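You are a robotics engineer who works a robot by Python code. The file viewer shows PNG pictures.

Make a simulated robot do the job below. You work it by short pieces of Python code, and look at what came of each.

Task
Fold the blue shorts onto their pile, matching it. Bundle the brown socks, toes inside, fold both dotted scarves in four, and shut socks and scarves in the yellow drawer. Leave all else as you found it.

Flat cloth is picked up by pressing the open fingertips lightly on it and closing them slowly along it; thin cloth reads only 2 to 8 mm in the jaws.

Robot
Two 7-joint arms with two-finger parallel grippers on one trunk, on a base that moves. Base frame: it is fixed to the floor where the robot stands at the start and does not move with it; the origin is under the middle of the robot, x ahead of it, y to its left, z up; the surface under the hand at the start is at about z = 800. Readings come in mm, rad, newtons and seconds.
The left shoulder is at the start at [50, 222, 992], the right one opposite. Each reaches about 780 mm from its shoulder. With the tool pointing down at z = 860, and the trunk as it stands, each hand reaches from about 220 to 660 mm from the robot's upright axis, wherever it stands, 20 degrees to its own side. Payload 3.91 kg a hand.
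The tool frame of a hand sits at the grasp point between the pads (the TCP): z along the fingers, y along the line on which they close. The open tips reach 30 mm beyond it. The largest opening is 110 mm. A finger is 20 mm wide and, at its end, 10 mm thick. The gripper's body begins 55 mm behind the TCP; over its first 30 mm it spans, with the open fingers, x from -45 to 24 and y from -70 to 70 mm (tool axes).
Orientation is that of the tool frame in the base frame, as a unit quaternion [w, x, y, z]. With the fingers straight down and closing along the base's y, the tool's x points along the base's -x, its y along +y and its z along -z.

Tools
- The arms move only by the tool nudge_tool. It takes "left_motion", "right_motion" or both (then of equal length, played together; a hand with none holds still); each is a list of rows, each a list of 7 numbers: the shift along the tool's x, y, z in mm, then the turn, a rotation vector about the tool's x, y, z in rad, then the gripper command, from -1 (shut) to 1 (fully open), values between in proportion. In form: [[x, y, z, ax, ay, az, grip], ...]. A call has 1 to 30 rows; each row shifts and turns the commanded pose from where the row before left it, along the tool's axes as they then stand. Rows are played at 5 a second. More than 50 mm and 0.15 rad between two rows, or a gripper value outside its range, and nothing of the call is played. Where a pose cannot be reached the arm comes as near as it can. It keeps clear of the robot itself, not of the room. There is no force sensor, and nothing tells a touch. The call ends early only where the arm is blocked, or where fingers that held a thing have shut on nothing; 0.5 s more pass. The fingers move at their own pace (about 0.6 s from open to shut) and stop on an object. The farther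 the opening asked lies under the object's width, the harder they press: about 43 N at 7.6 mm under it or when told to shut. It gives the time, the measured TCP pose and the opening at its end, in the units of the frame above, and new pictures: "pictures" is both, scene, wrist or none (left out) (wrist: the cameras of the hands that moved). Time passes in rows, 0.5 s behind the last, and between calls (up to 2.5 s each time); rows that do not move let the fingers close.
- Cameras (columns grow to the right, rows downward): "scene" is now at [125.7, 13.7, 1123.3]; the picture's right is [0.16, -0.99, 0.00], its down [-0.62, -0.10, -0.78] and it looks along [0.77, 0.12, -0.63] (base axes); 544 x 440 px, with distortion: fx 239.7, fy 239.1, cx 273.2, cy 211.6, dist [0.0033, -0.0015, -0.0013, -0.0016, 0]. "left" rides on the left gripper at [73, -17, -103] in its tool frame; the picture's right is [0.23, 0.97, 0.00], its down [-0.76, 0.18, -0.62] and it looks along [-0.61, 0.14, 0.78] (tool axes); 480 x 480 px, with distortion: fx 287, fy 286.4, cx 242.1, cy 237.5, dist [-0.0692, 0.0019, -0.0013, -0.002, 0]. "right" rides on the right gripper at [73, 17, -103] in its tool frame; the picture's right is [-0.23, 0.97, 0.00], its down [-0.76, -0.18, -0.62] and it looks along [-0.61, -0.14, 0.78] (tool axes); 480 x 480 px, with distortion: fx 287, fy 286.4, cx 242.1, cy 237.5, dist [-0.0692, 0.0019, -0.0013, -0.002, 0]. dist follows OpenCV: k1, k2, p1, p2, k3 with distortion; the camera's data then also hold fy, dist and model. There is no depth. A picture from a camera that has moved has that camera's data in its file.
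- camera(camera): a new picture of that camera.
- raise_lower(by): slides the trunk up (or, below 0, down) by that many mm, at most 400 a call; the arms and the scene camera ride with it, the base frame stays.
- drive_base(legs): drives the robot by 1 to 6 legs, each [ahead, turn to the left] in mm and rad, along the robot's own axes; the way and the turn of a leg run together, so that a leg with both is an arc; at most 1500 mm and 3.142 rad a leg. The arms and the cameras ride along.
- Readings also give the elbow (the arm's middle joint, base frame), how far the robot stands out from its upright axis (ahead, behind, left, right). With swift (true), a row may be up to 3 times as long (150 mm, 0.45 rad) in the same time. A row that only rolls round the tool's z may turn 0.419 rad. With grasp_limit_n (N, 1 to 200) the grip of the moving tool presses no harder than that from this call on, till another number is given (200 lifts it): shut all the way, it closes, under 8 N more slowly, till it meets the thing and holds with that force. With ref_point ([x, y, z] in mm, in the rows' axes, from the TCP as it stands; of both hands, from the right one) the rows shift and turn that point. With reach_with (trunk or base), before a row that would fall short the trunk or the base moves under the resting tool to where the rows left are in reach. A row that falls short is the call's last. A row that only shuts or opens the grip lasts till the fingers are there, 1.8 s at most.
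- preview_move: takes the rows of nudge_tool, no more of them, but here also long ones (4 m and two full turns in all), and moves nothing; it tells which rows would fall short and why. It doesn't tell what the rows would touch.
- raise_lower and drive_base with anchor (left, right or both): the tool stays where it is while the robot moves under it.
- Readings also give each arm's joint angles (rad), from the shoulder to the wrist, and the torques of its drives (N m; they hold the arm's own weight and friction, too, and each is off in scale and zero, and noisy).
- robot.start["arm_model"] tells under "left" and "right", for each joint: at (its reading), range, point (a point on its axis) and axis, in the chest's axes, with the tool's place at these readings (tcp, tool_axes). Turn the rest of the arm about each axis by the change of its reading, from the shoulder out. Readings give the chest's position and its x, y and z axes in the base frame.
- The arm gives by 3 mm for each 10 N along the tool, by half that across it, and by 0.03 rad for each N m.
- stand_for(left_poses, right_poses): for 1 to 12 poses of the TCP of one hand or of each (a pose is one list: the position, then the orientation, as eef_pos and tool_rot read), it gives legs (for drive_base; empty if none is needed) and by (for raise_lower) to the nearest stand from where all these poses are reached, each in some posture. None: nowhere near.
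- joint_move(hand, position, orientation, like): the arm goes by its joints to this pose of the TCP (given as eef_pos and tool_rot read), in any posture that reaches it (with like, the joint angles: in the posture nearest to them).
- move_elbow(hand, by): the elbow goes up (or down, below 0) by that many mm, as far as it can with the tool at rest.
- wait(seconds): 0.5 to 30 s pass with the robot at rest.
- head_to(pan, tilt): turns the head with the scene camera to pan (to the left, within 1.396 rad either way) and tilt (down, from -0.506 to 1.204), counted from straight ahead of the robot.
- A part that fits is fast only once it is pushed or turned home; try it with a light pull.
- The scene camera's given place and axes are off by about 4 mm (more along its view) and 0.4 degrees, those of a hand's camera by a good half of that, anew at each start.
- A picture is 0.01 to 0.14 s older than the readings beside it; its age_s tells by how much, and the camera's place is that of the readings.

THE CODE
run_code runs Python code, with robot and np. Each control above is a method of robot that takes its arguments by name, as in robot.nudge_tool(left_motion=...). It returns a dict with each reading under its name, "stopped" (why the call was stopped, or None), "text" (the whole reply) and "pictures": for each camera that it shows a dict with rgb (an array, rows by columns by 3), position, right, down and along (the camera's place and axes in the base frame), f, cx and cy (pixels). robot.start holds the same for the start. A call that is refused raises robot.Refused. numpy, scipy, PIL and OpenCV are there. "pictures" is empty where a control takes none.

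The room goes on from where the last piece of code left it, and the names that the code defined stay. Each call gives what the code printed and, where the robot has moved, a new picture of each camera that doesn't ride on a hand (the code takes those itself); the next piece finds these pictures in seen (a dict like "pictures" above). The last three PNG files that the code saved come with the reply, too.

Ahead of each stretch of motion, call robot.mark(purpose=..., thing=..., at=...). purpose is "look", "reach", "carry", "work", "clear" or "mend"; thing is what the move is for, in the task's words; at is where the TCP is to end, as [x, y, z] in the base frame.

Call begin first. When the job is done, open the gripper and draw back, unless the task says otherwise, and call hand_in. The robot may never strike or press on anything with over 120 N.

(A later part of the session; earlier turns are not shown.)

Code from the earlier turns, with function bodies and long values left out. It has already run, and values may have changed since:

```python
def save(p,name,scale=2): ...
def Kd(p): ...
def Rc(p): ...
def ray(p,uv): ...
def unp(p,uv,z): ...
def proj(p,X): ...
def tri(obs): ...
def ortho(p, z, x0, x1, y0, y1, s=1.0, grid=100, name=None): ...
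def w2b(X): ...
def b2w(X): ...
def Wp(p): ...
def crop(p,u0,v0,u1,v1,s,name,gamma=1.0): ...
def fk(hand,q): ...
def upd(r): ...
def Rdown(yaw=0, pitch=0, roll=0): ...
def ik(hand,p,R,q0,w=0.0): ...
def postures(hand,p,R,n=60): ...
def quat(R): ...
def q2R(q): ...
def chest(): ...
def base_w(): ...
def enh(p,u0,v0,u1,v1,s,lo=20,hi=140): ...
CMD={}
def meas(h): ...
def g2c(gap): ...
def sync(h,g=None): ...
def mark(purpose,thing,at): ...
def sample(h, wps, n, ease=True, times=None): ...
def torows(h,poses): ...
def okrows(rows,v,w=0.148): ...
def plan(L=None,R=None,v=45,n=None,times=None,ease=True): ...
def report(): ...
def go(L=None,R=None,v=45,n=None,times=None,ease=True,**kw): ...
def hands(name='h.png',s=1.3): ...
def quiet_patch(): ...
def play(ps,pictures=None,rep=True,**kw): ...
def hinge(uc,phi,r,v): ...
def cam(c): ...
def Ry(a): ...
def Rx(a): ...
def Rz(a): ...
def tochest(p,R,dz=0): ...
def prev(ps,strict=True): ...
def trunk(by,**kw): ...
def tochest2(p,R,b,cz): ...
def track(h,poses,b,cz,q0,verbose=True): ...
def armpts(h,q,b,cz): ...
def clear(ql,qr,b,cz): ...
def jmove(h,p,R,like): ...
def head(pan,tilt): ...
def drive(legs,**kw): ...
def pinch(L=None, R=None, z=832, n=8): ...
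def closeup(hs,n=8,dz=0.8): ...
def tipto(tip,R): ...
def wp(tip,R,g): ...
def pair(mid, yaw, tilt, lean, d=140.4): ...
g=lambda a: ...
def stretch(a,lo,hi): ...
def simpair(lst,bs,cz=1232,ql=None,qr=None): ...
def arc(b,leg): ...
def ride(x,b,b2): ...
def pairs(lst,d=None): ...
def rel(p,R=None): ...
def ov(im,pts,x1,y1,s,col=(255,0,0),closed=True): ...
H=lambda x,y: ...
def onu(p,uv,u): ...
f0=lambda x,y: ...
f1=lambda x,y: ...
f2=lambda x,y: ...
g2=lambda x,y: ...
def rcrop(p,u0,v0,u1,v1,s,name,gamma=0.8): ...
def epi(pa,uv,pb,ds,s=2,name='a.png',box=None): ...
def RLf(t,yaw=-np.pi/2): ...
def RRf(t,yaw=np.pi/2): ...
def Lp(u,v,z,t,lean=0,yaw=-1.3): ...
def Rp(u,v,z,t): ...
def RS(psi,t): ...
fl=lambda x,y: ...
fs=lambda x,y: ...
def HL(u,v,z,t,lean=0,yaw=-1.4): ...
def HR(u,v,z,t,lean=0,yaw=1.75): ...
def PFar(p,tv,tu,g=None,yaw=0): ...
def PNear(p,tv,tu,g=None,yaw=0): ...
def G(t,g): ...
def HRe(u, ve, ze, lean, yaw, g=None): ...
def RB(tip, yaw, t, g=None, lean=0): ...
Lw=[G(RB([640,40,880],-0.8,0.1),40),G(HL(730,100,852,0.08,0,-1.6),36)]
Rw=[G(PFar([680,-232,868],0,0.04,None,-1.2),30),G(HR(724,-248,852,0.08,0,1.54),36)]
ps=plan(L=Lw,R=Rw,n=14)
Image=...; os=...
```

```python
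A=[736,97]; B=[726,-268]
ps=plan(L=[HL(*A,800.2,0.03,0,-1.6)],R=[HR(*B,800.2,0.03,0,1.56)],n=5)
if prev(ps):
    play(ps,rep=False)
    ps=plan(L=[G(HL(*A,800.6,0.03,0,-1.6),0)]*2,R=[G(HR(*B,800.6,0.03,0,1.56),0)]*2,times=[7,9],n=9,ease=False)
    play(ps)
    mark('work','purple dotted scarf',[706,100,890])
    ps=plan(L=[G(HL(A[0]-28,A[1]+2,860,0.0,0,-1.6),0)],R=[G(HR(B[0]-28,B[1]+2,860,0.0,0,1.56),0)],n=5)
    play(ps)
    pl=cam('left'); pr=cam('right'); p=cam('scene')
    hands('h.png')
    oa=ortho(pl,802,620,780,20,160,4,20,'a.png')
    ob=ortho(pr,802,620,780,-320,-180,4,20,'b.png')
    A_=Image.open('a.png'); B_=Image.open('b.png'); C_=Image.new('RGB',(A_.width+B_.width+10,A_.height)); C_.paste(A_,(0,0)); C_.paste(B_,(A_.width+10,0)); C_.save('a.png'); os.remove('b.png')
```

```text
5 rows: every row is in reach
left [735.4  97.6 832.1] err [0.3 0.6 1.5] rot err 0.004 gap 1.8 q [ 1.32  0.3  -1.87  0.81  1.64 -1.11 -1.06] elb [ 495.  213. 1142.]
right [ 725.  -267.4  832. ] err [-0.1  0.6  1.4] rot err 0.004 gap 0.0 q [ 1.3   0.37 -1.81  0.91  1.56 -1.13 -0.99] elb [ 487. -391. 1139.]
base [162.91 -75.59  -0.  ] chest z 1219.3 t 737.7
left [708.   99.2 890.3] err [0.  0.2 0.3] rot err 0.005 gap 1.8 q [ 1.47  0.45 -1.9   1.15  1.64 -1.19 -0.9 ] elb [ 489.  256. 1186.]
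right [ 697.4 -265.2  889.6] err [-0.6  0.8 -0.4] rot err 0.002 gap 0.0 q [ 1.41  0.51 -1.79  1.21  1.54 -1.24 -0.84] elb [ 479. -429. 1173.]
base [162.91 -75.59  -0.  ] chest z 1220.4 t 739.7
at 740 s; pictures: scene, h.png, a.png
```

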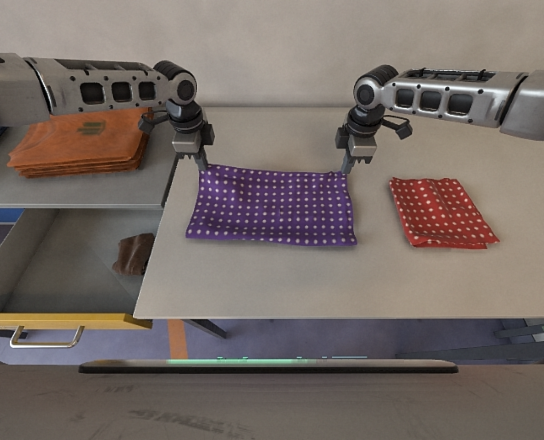

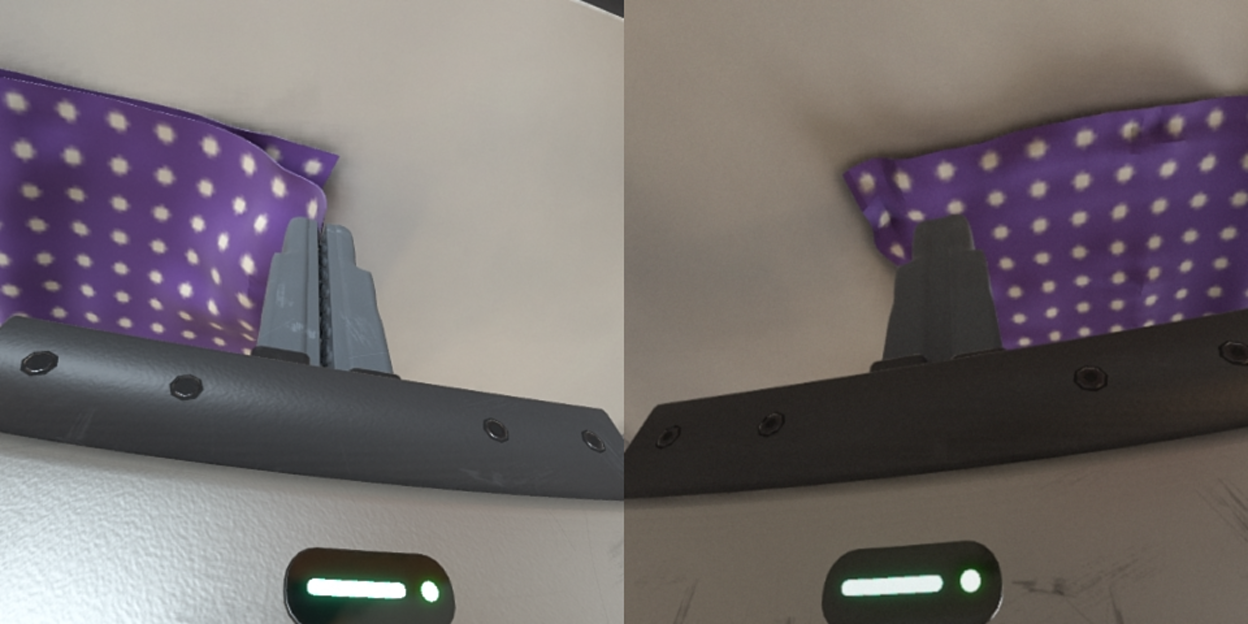

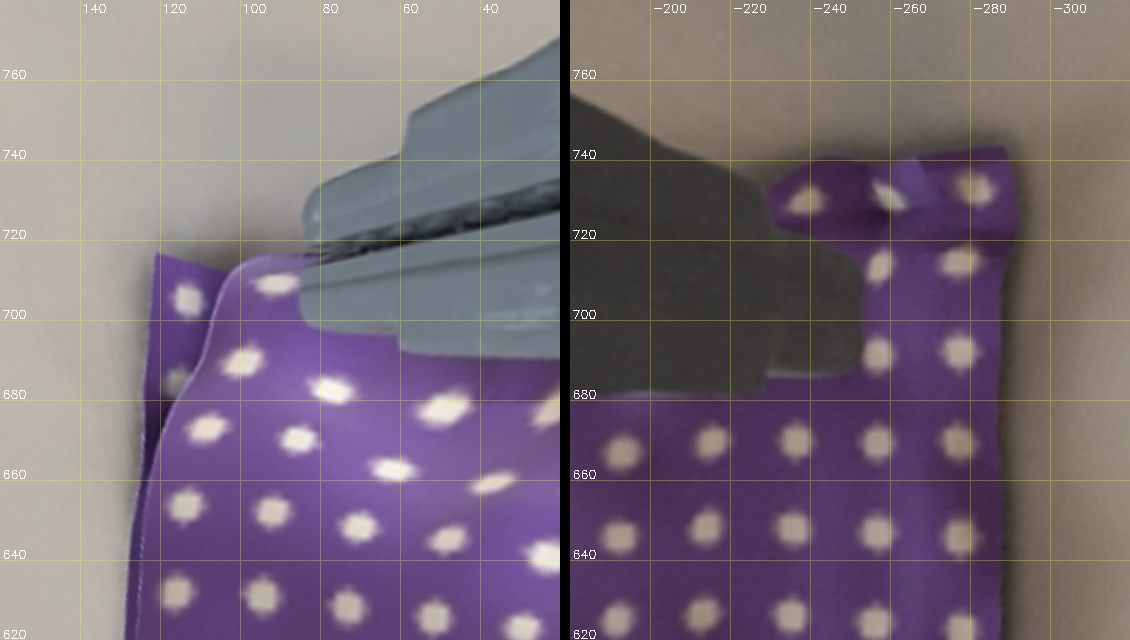

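```python
mark('mend','purple dotted scarf',[729,-268,830])
B=[729,-268]
ps=plan(R=[G(HR(726,-268,835,0.0,0,1.56),44),G(HR(*B,799.5,0.0,0,1.56),44)],n=7)
if prev(ps):
    play(ps,rep=False)
    ps=plan(R=[G(HR(*B,800.1,0.0,0,1.56),0)]*2,times=[8,10],n=10,ease=False)
    play(ps)
    ps=plan(R=[G(HR(B[0]-28,B[1]+2,860,0.0,0,1.56),0)],n=5)
    play(ps)
    pl=cam('left'); pr=cam('right'); p=cam('scene')
    hands('h.png')
    ob=ortho(pr,802,620,780,-320,-180,4,20,'b.png')
```

```text
7 rows: every row is in reach
left [707.7  99.1 890.5] err [-0.3  0.1  0.5] rot err 0.006 gap 1.8 q [ 1.47  0.45 -1.9   1.15  1.64 -1.19 -0.9 ] elb [ 489.  256. 1186.]
right [ 729.2 -267.1  831.7] err [0.2 0.9 1.6] rot err 0.006 gap 2.1 q [ 1.27  0.34 -1.75  0.81  1.55 -1.18 -1.06] elb [ 488. -380. 1132.]
base [162.91 -75.59  -0.  ] chest z 1220.4 t 745.1
left [707.9  99.2 890.4] err [-0.1  0.2  0.4] rot err 0.006 gap 1.8 q [ 1.47  0.45 -1.9   1.15  1.64 -1.19 -0.9 ] elb [ 489.  257. 1186.]
right [ 700.8 -266.3  889.7] err [-0.2 -0.3 -0.3] rot err 0.005 gap 2.1 q [ 1.41  0.5  -1.79  1.19  1.55 -1.24 -0.86] elb [ 480. -428. 1172.]
base [162.91 -75.59  -0.  ] chest z 1219.5 t 746.5
at 747 s; pictures: scene, h.png, b.png
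```

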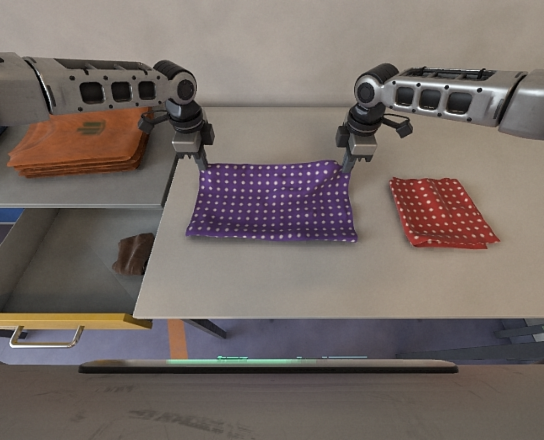

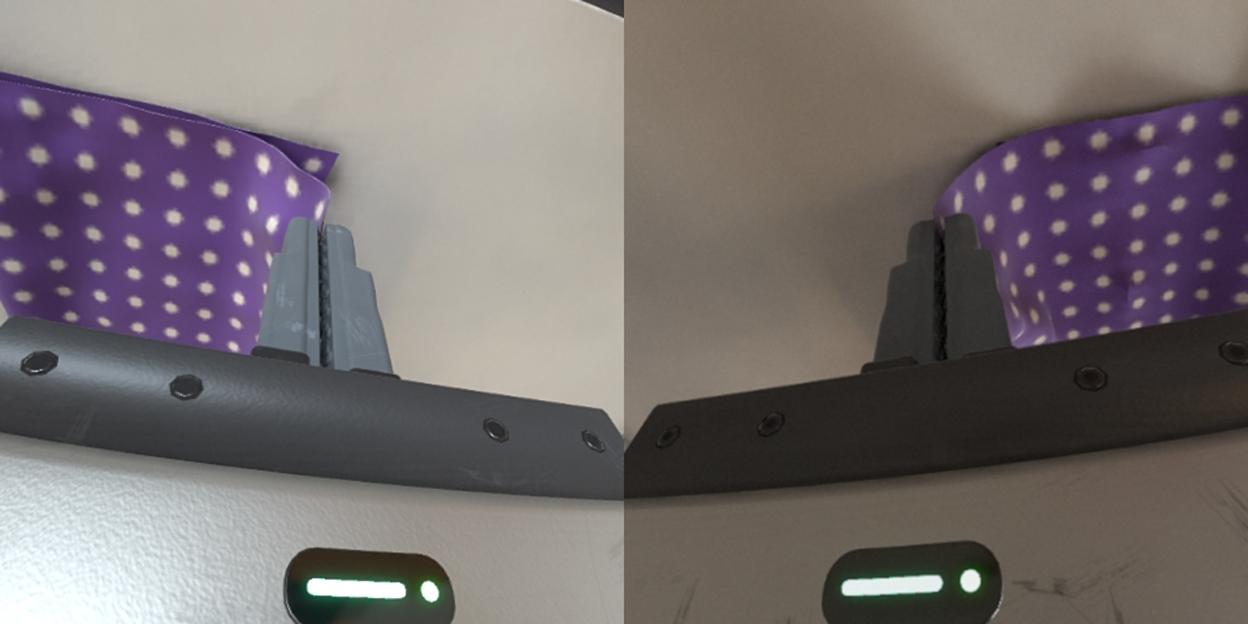

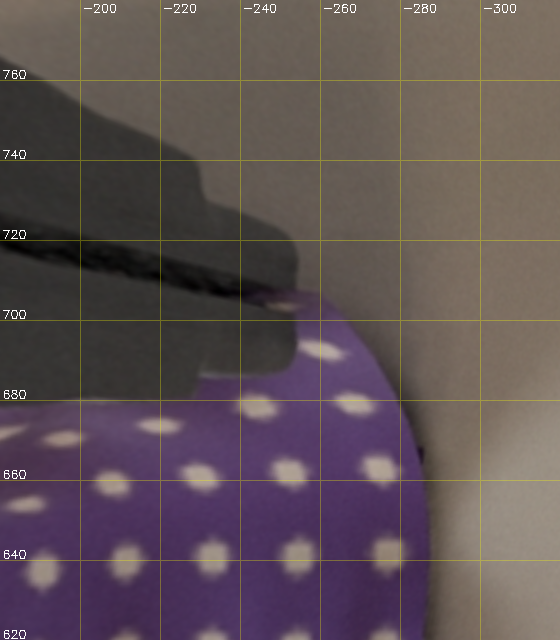

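```python
mark('work','purple dotted scarf',[697,104,837])
Lp=[(640,108,925),(568,113,965),(494,119,975),(564,114,965),(624,110,920),(674,106,855),(697,104,807)]
Rp=[(622,-259,920),(536,-253,955),(452,-247,957),(517,-251,948),(570,-255,908),(615,-258,850),(638,-260,807)]
yw=[-0.03,-0.07,-0.11,-0.12,-0.13,-0.13,-0.13]; tl=[0.03,0.05,0.05,0.0,-0.05,-0.1,-0.12]
Lw=[G(HL(*q,t,0,-1.57+y),0) for q,y,t in zip(Lp,yw,tl)]
Rw=[G(HR(*q,t,0,1.57+y),0) for q,y,t in zip(Rp,yw,tl)]
ps=plan(L=Lw[:3],R=Rw[:3],n=11)
if prev(ps):
    play(ps,rep=False)
    pl=cam('left'); pr=cam('right')
    oa=ortho(pl,802,440,780,-20,180,2.5,20,'a.png')
    ob=ortho(pr,802,440,780,-330,-130,2.5,20,'b.png')
    A_=Image.open('a.png'); B_=Image.open('b.png'); C_=Image.new('RGB',(A_.width+B_.width+10,A_.height)); C_.paste(A_,(0,0)); C_.paste(B_,(A_.width+10,0)); C_.save('a.png'); os.remove('b.png')
    hands('h.png'); report()
```

```text
11 rows: every row is in reach
left [ 492.5  118.9 1005. ] err [ 0.  -0.1  0. ] rot err 0.004 gap 1.8 q [ 1.81  1.   -1.94  2.32  1.5  -1.35 -0.37] elb [ 387.  385. 1255.]
right [ 450.4 -247.   986.8] err [-0.1  0.  -0.2] rot err 0.006 gap 2.1 q [ 1.62  0.94 -1.83  2.45  1.38 -1.41  0.06] elb [ 406. -529. 1225.]
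base [162.91 -75.59  -0.  ] chest z 1220.2 t 749.2
at 750 s; pictures: scene, a.png, h.png
```

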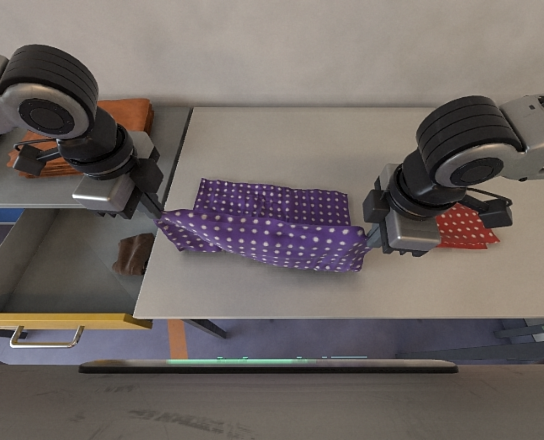

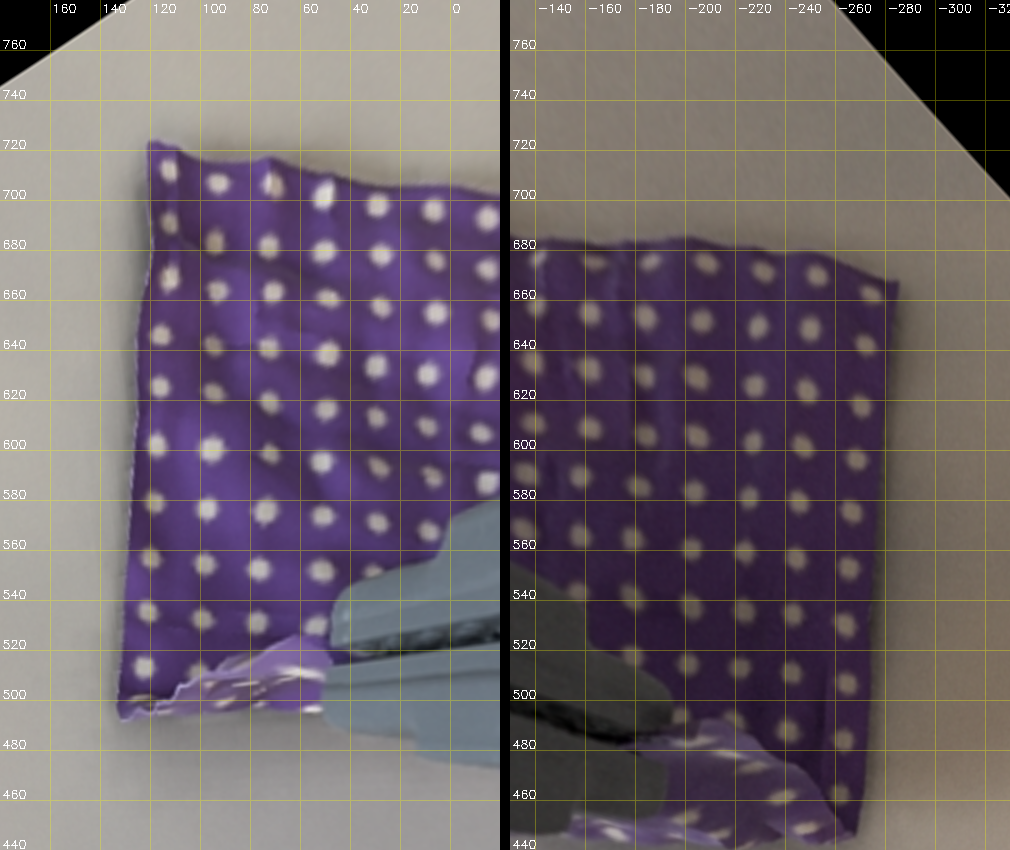

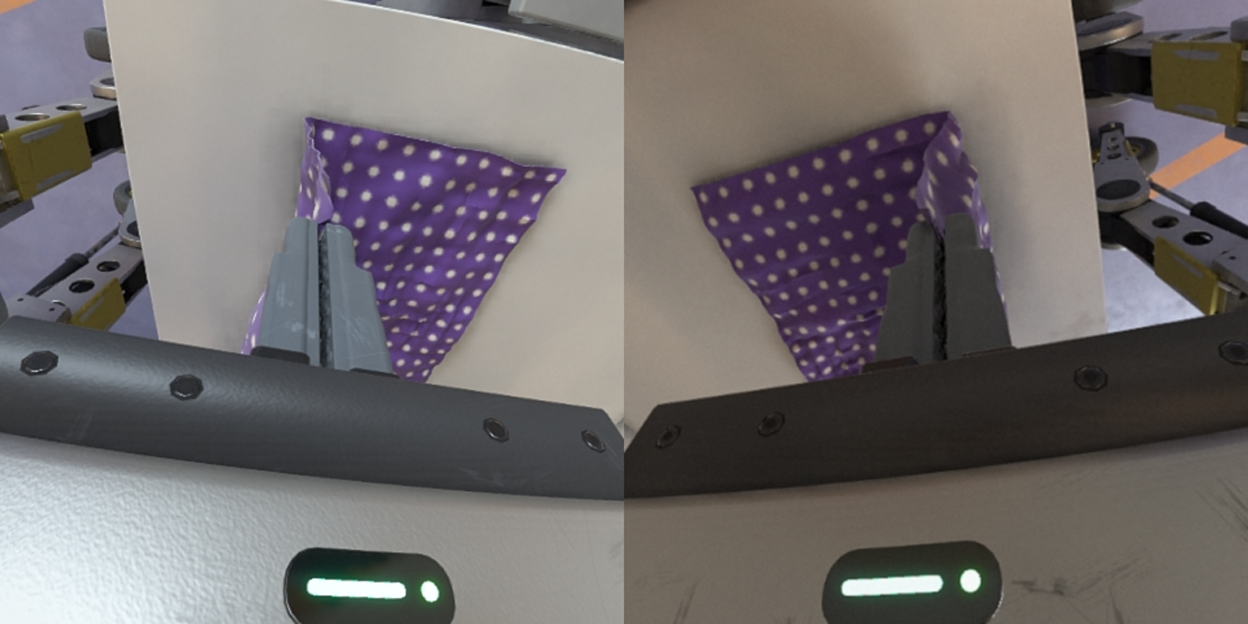

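```python
Lp[-1]=(699,104,807); Rp[-1]=(639,-260,807)
Lw=[G(HL(*q,t,0,-1.57+y),0) for q,y,t in zip(Lp,yw,tl)]
Rw=[G(HR(*q,t,0,1.57+y),0) for q,y,t in zip(Rp,yw,tl)]
ps=plan(L=Lw[3:],R=Rw[3:],times=[4,8,12,17],n=17)
if prev(ps):
    play(ps)
    pl=cam('left'); pr=cam('right'); p=cam('scene')
    hands('h.png')
    o=ortho(p,803,420,800,-340,200,1.8,50,'o.png')
```

```text
17 rows: every row is in reach
left [702.8 104.1 836.9] err [0.2 0.1 0.1] rot err 0.004 gap 1.8 q [ 1.35  0.34 -1.92  0.87  1.74 -1.21 -1.17] elb [ 494.  223. 1151.]
right [ 642.3 -259.4  836.5] err [-0.3  0.6 -0.3] rot err 0.005 gap 2.1 q [ 1.32  0.52 -1.84  1.28  1.55 -1.22 -0.67] elb [ 472. -433. 1150.]
base [162.91 -75.59  -0.  ] chest z 1221.2 t 753.9
at 754 s; pictures: scene, h.png, o.png
```

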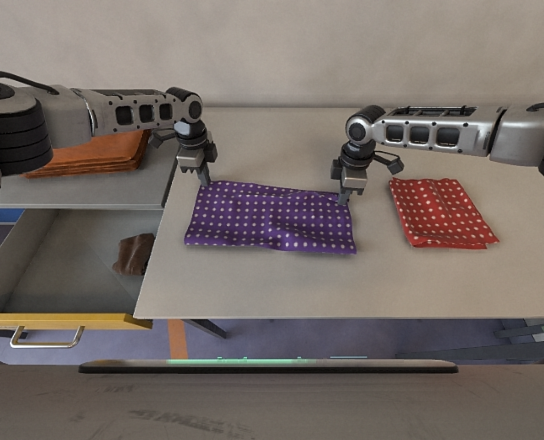

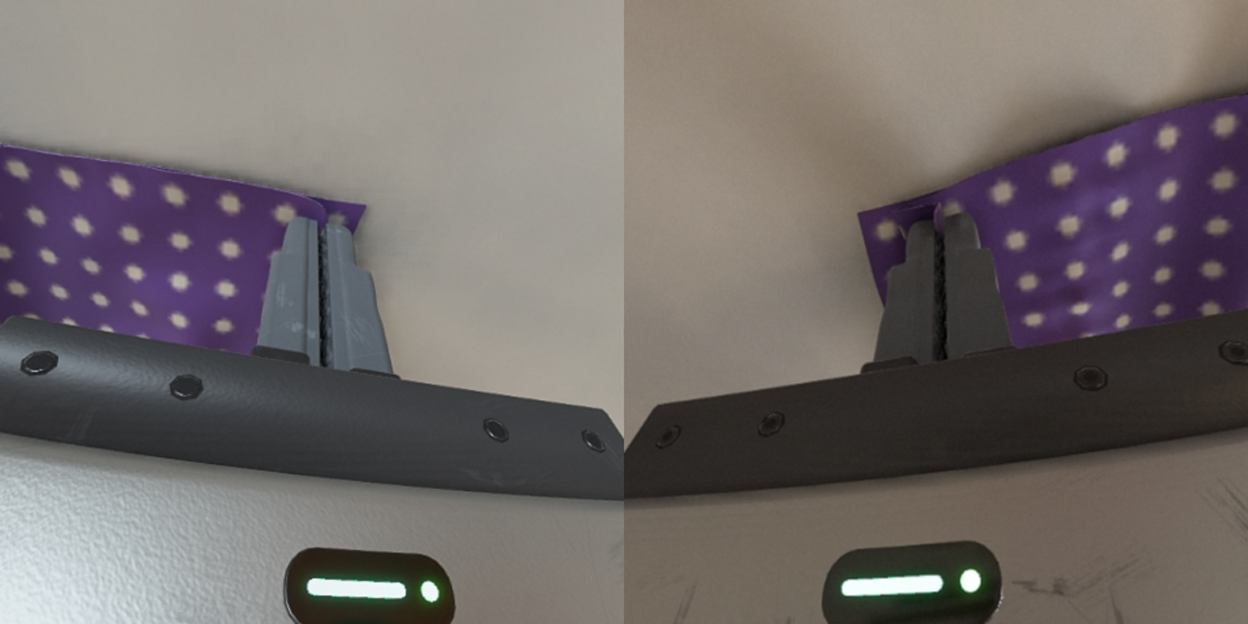

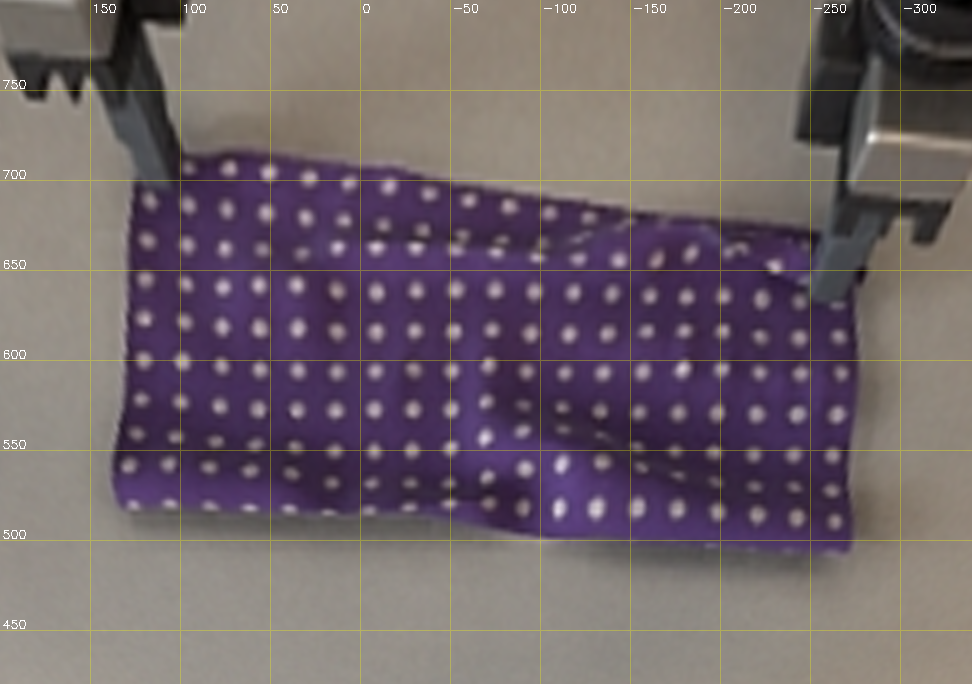

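```python
imgs=[cam('scene') for i in range(4)]
pm=dict(imgs[0]); pm['rgb']=np.mean([i['rgb'].astype(float) for i in imgs],0).astype(np.uint8)
crop(pm,255,170,370,265,9,'c.png',0.6)
crop(pr,140,60,380,300,4,'a.png',0.6)
ob=ortho(pr,804,500,720,-320,-140,4,20,'b.png')
```

```text
at 754 s; pictures: c.png, a.png, b.png
```

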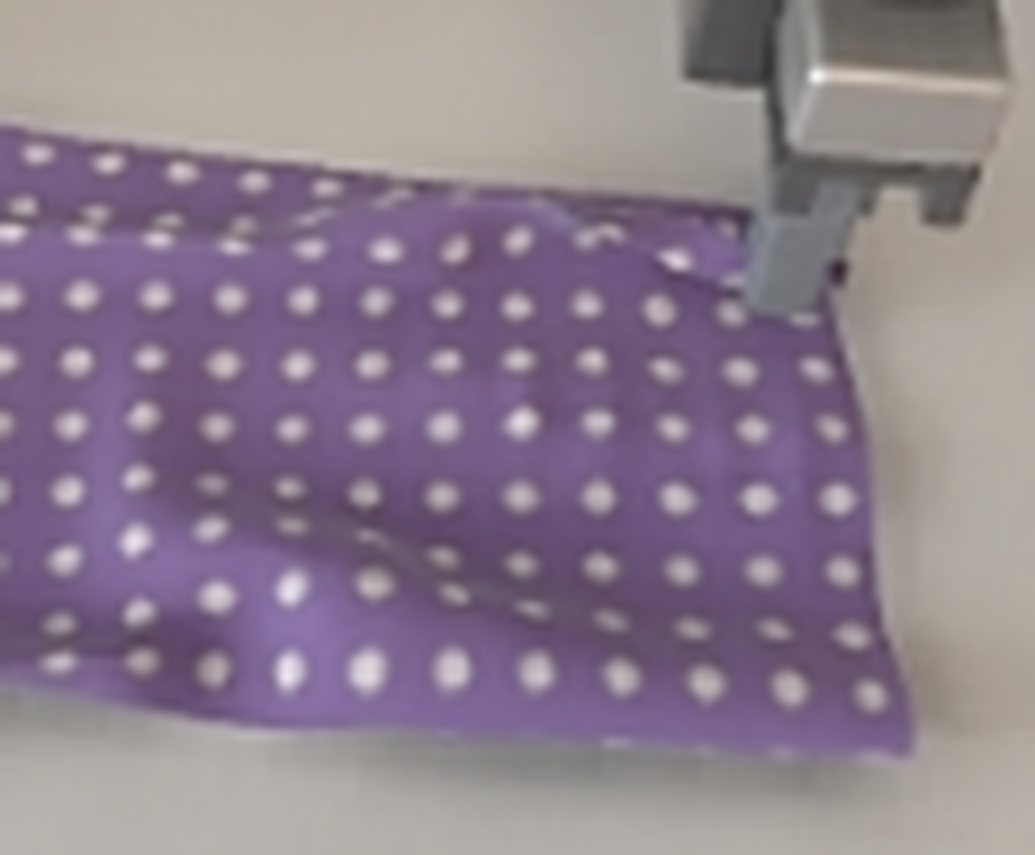

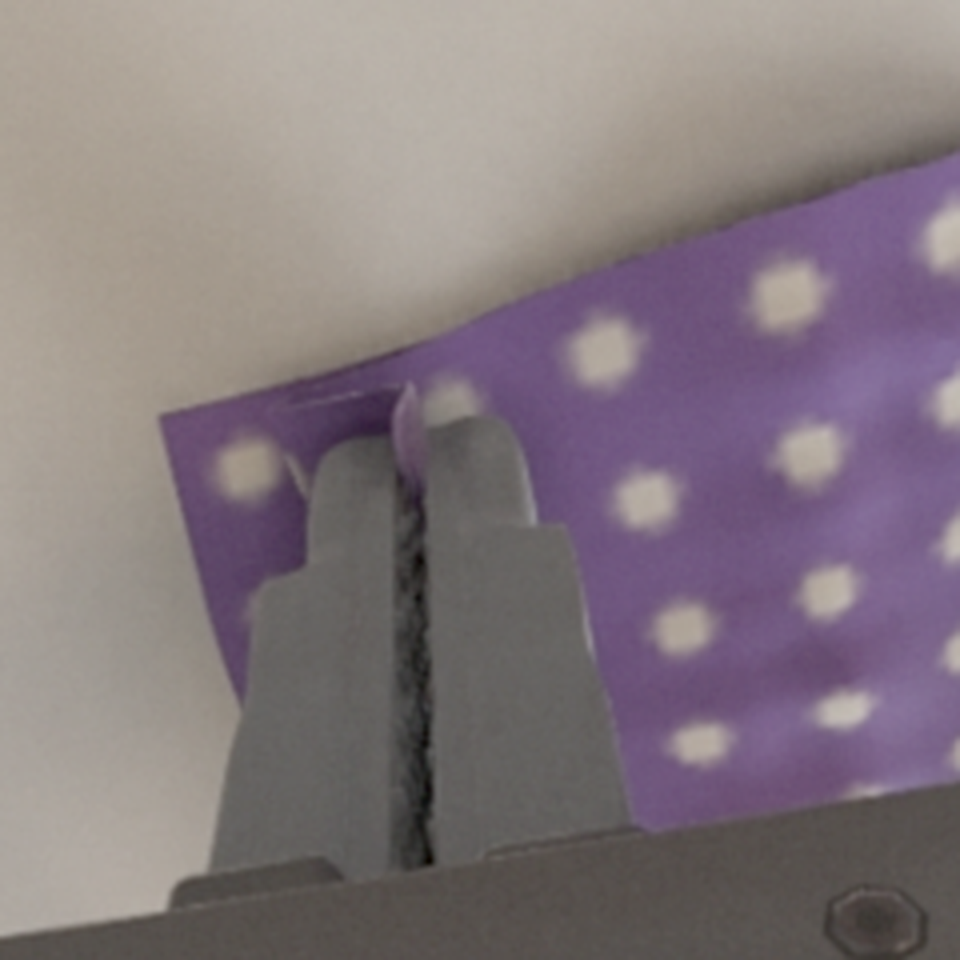

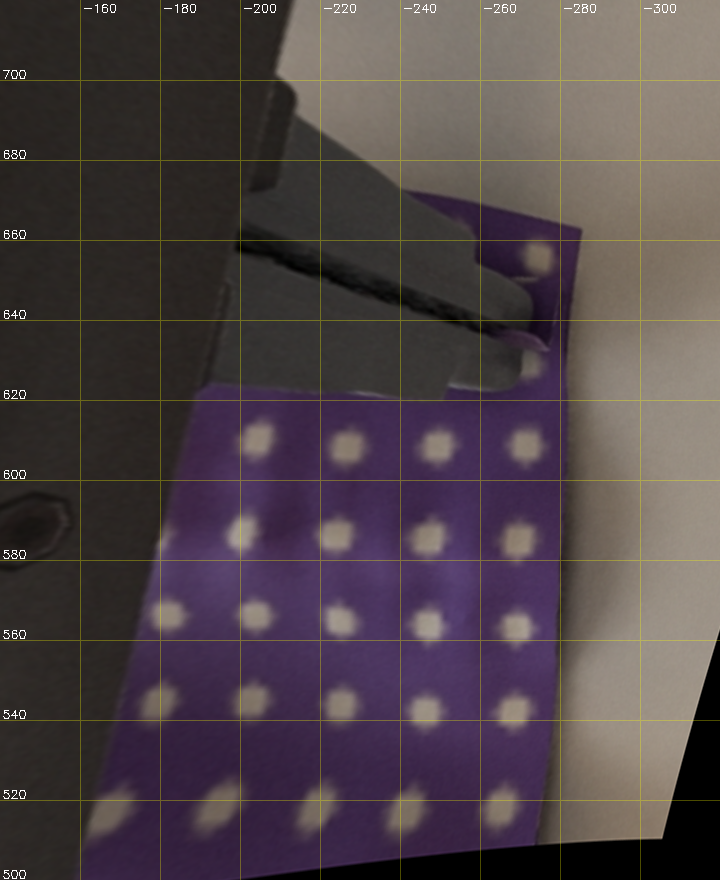

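```python
mark('reach','purple dotted scarf',[600,-73,830])
Lw=[G(HL(699,104,807,-0.12,0,-1.70),26),G(HL(696,104,858,-0.08,0,-1.62),32),G(RB([590,40,885],-0.8,0.08),46),G(RB([528,-62,868],-0.095,0.14),46)]
Rw=[G(HR(637,-260,807,-0.12,0,1.44),30),G(HR(640,-260,858,-0.08,0,1.55),36),G(PFar([670,-190,880],0,0.0,None,-0.8),46),G(PFar([672,-82,865],0,0.0,None,-0.095),46)]
print(PFar([672,-82,865],0,0.1,None,-0.095)[1])
track('left',[Lw[-1][:2],RB([535,-66,800],-0.095,0.14)[:2]],base_w(),1220,np.array([1.51,0.33,-1.94,1.87,1.26,-1.22,1.57]))
track('right',[Rw[-1][:2],PFar([668,-79,800],0,0.0,None,-0.095)[:2]],base_w(),1220,np.array([1.46,0.3,-1.85,1.3,1.46,-1.23,-2.1]))
ps=plan(L=Lw,R=Rw,times=[3,7,14,21],n=21)
print(prev(ps))
```

```text
[[ 0.99 -0.09  0.1 ]
 [-0.09 -1.   -0.01]
 [ 0.1   0.   -1.  ]]
left [524. -62. 898.] [ 1.49  0.28 -1.95  1.89  1.21 -1.22  1.62] m 0.62 e 0.0 0.00 elb [ 503.  210. 1189.] wr [ 497.  -59. 1086.]
left [531. -66. 830.] [ 1.36  0.22 -2.03  1.72  1.1  -1.12  1.6 ] m 0.54 e 0.0 0.00 elb [ 499.  194. 1149.] wr [ 504.  -63. 1018.]
right [672. -82. 895.] [ 1.41  0.08 -1.8   1.06  1.54 -1.28 -2.05] m 0.48 e 0.0 0.00 elb [ 506. -303. 1167.] wr [ 672.  -82. 1085.]
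right [668. -79. 830.] [ 1.28  0.01 -1.84  0.91  1.5  -1.18 -2.1 ] m 0.42 e 0.0 0.00 elb [ 497. -283. 1131.] wr [ 668.  -79. 1020.]
21 rows: every row is in reach
True
at 754 s; pictures: scene
```

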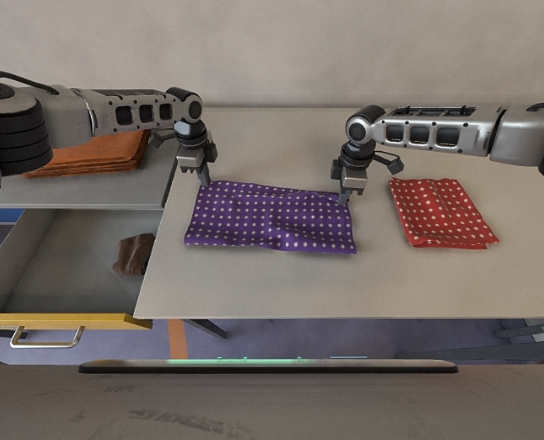

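```python
Lw3=Lw[:2]+[G(RB([600,95,890],-0.9,0.08),46)]
Rw3=Rw[:2]+[G(PFar([668,-225,880],0,0.0,None,-0.9),46)]
ps=plan(L=Lw3,R=Rw3,times=[3,7,14],n=14)
if prev(ps):
    play(ps)
    pl=cam('left'); pr=cam('right'); p=cam('scene')
    hands('h.png')
    o=ortho(p,803,420,800,-340,200,1.8,50,'o.png')
```

```text
14 rows: every row is in reach
left [598.5  96.7 919.8] err [ 0.  -0.2 -0.1] rot err 0.002 gap 46.9 q [ 1.62  0.75 -2.01  1.82  1.49 -1.09  0.18] elb [ 446.  332. 1223.]
right [ 667.6 -224.3  909.3] err [-0.4  0.7 -0.7] rot err 0.000 gap 44.4 q [ 1.46  0.51 -1.8   1.39  1.52 -1.27 -1.34] elb [ 481. -428. 1185.]
base [162.91 -75.59  -0.  ] chest z 1219.8 t 758.1
at 758 s; pictures: scene, h.png, o.png
```

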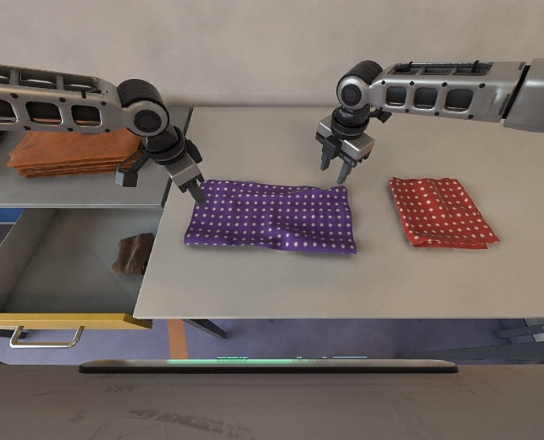

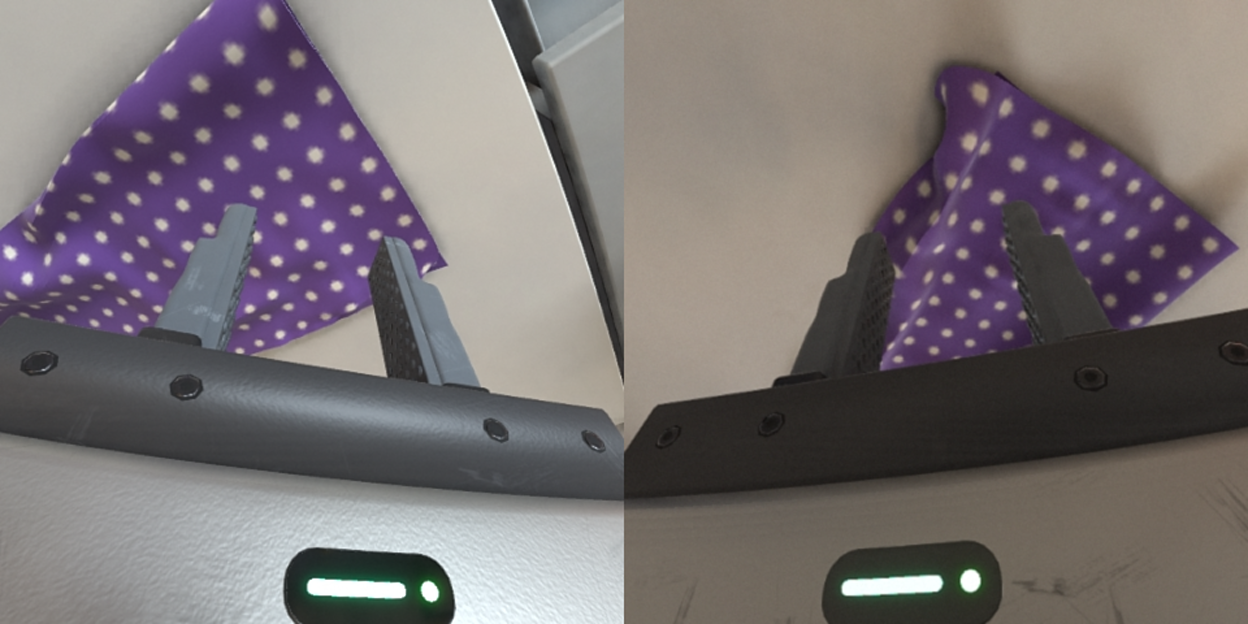

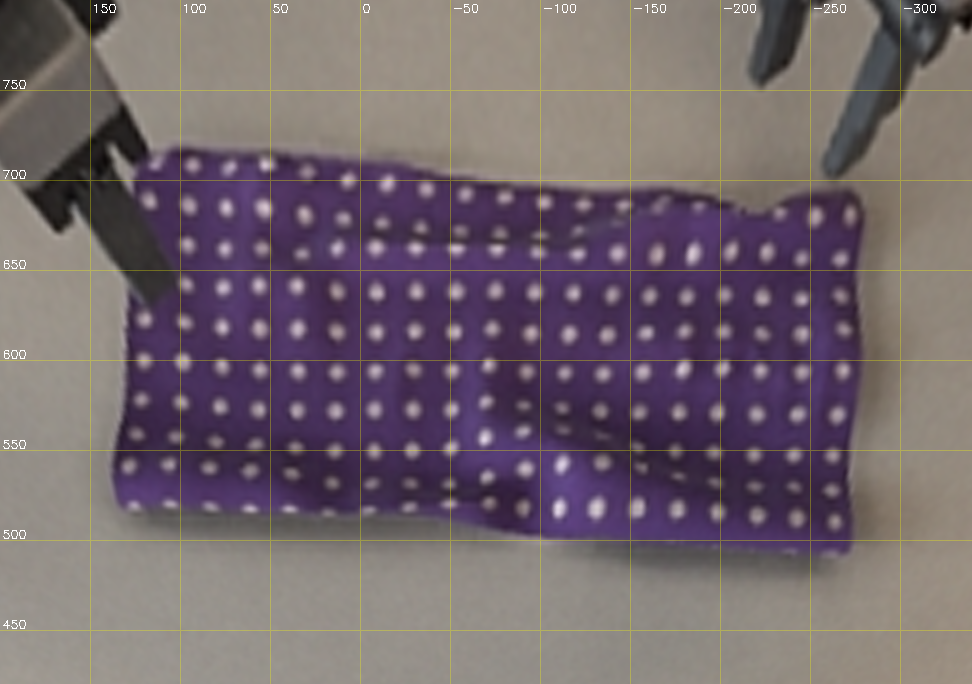

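```python
YW=-0.09
NL=[534,-66]; FR=[666,-78]
Lw=[G(RB([545,-20,880],-0.35,0.1),46),G(RB([NL[0]-4,NL[1],848],YW,0.1),46)]
Rw=[G(PFar([668,-130,872],0,0.0,None,-0.35),46),G(PFar([*FR,848],0,0.0,None,YW),46)]
ps=plan(L=Lw,R=Rw,n=9)
if prev(ps):
    play(ps)
    pl=cam('left'); pr=cam('right'); p=cam('scene')
    hands('h.png')
    oa=ortho(pl,806,470,640,-180,40,3,20,'a.png')
    ob=ortho(pr,806,570,740,-180,40,3,20,'b.png')
```

```text
9 rows: every row is in reach
left [527.2 -65.9 878.1] err [ 0.2 -0.2  0.2] rot err 0.006 gap 46.9 q [ 1.46  0.26 -1.97  1.82  1.24 -1.19  1.59] elb [ 505.  202. 1178.]
right [665.1 -77.9 877.7] err [-0.9  0.1 -0.3] rot err 0.004 gap 44.4 q [ 1.37  0.07 -1.8   1.06  1.51 -1.26 -2.03] elb [ 506. -302. 1156.]
base [162.91 -75.59  -0.  ] chest z 1218.8 t 760.4
at 760 s; pictures: scene, h.png, a.png, b.png
```

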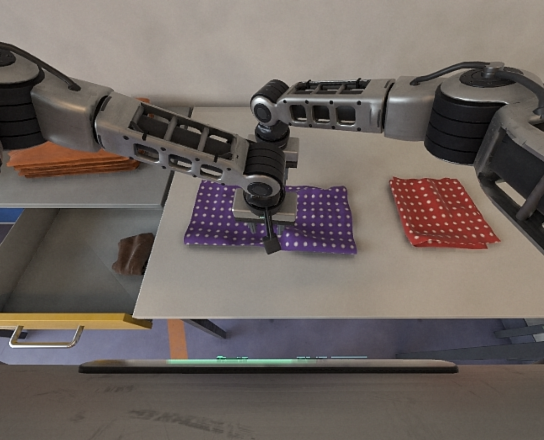

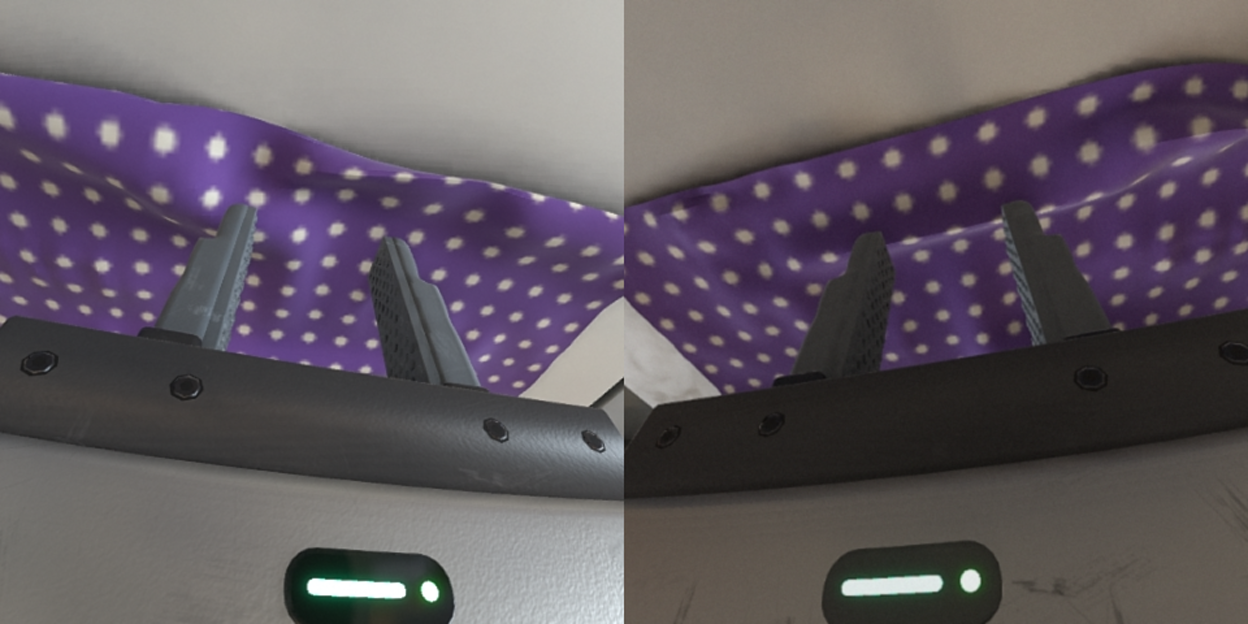

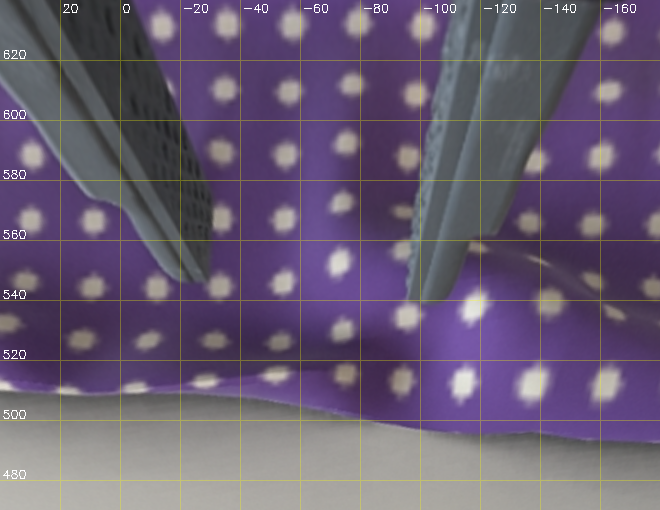

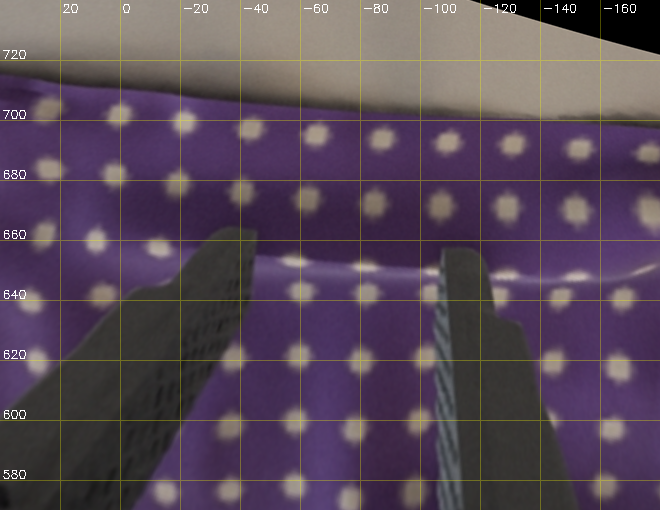

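```python
NL=[531,-72.5]; FR=[669,-84]
ps=plan(L=[RB([*NL,799.6],YW,0.1)],R=[PFar([*FR,798.6],0,0.0,None,YW)],n=6)
if prev(ps):
    play(ps,rep=False)
    ps=plan(L=[RB([*NL,800.2],YW,0.1,0)]*2,R=[G(PFar([*FR,799.2],0,0.0,None,YW),0)]*2,times=[10,12],n=12,ease=False)
    play(ps)
    mark('work','purple dotted scarf',[600,-78,910])
    ps=plan(L=[RB([*NL,875],YW,0.1,0)],R=[G(PFar([*FR,875],0,0.0,None,YW),0)],n=6)
    play(ps)
    pl=cam('left'); pr=cam('right'); p=cam('scene')
    hands('h.png')
    crop(p,170,140,380,290,5,'c.png',0.6)
```

```text
6 rows: every row is in reach
['stopped in row 9 (left hand): the held thing left the tool; the commanded pose is now the measured one']
STOPPED stopped in row 9 (left hand): the held thing left the tool; the commanded pose is now the measured one
left [528.9 -73.3 833.4] err [ 0.9 -1.1  3.3] rot err 0.003 gap 4.5 q [ 1.35  0.21 -2.    1.71  1.16 -1.13  1.56] elb [ 501.  189. 1148.]
right [668.4 -83.  832.5] err [-0.6  1.   3.3] rot err 0.006 gap 4.5 q [ 1.29  0.03 -1.83  0.94  1.49 -1.18 -2.1 ] elb [ 499. -291. 1131.]
base [162.91 -75.59  -0.  ] chest z 1219.8 t 766.6
Traceback (most recent call last):
  File "code227", line 6, in <module>
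    play(ps)
    ~~~~^^^^
  File "code19", line 15, in play
    raise Exception('stopped')
Exception: stopped
at 767 s; pictures: scene
```

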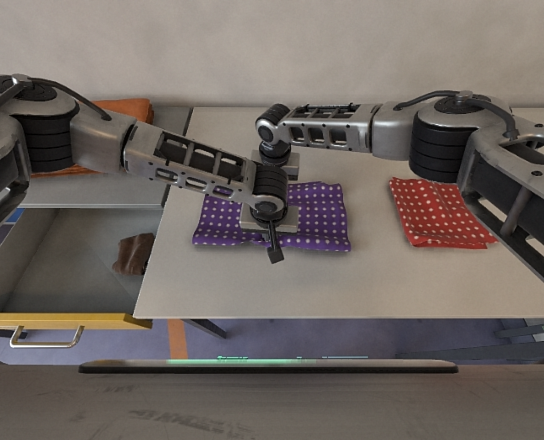

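```python
hands('g.png')
sync('left',4.5); sync('right',4.5)
print(CMD['left'][0] if isinstance(CMD['left'],(list,tuple)) else CMD['left'])
pL,RL_=meas('left')[:2]; pR,RR_=meas('right')[:2]
ps=plan(L=[(pL,RL_,0)],R=[(pR,RR_,0)],n=2,ease=False)
play(ps)
```

```text
[528.87 -73.34 833.4 ]
left [529.1 -73.8 833.2] err [ 0.2 -0.5 -0.2] rot err 0.003 gap 1.8 q [ 1.35  0.21 -2.    1.7   1.16 -1.13  1.56] elb [ 502.  188. 1148.]
right [667.8 -82.8 832.5] err [-0.5  0.2  0. ] rot err 0.002 gap 2.1 q [ 1.29  0.03 -1.83  0.94  1.49 -1.18 -2.1 ] elb [ 499. -291. 1132.]
base [162.91 -75.59  -0.  ] chest z 1219.9 t 767.6
at 768 s; pictures: scene, g.png
```

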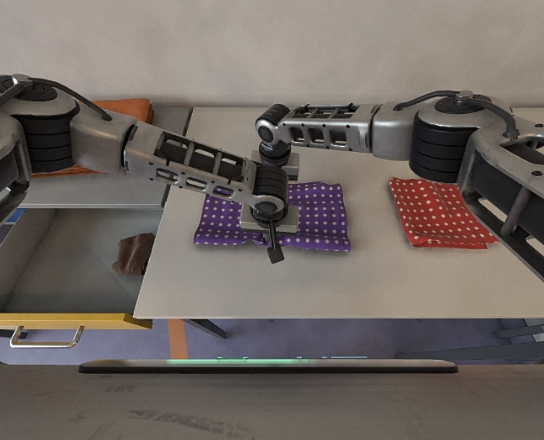

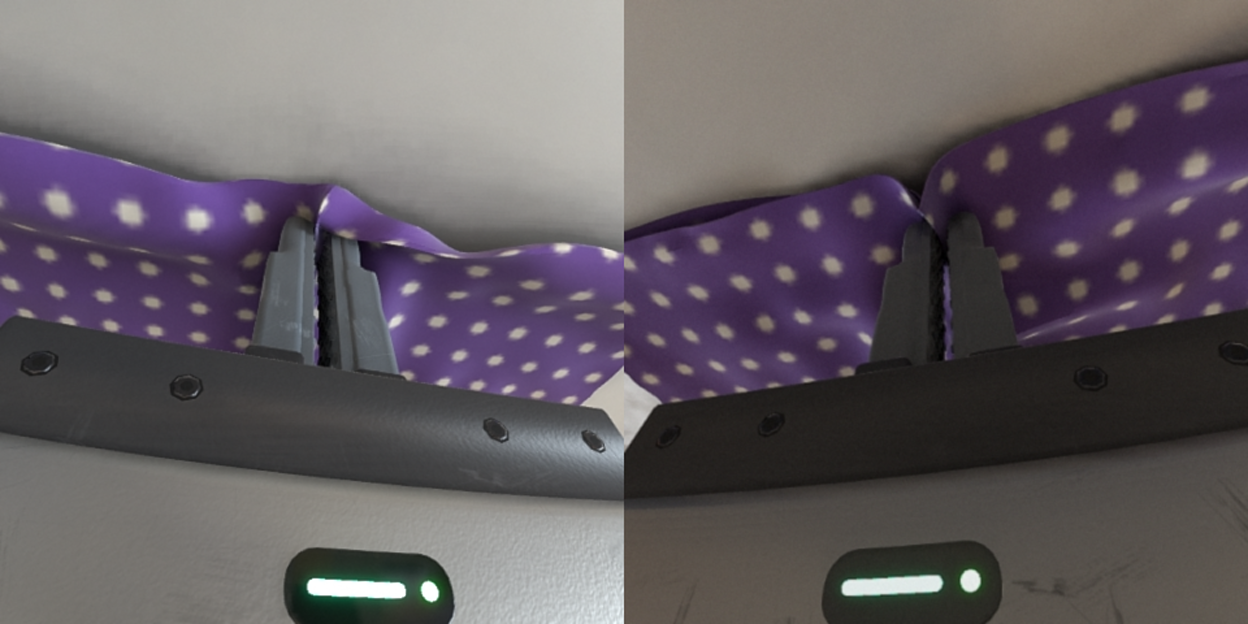

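```python
mark('mend','purple dotted scarf',[679,-85,830])
Lw=[RB([*NL,803],YW,0.1,0),RB([*NL,803],YW,0.1,0),RB([*NL,804],YW,0.1,46),RB([526,-72,842],YW,0.1,46),RB([512,-71,842],YW,0.1,46)]
Rw=[G(PFar([660,-83,814],0,0.0,None,YW),0),G(PFar([638,-81,807],0,0.0,None,YW),0),G(PFar([638,-81,806],0,0.0,None,YW),46),G(PFar([645,-82,842],0,0.0,None,YW),46),G(PFar([677,-85,842],0,0.0,None,YW),46)]
ps=plan(L=Lw,R=Rw,times=[2,5,9,12,15],n=15)
if prev(ps):
    play(ps)
    pl=cam('left'); pr=cam('right'); p=cam('scene')
    hands('h.png')
    oa=ortho(pl,806,460,630,-180,40,3,20,'a.png')
    ob=ortho(pr,803,590,760,-180,40,3,20,'b.png')
```

```text
15 rows: every row is in reach
left [509.6 -70.2 870.6] err [ 0.6  0.5 -1.3] rot err 0.005 gap 45.5 q [ 1.41  0.25 -1.96  1.85  1.18 -1.22  1.63] elb [ 503.  201. 1166.]
right [677.1 -85.7 871.2] err [ 0.1 -0.7 -0.8] rot err 0.008 gap 46.2 q [ 1.36  0.06 -1.81  1.    1.52 -1.24 -2.09] elb [ 505. -300. 1154.]
base [162.91 -75.59  -0.  ] chest z 1219.9 t 776.4
at 776 s; pictures: scene, h.png, a.png, b.png
```

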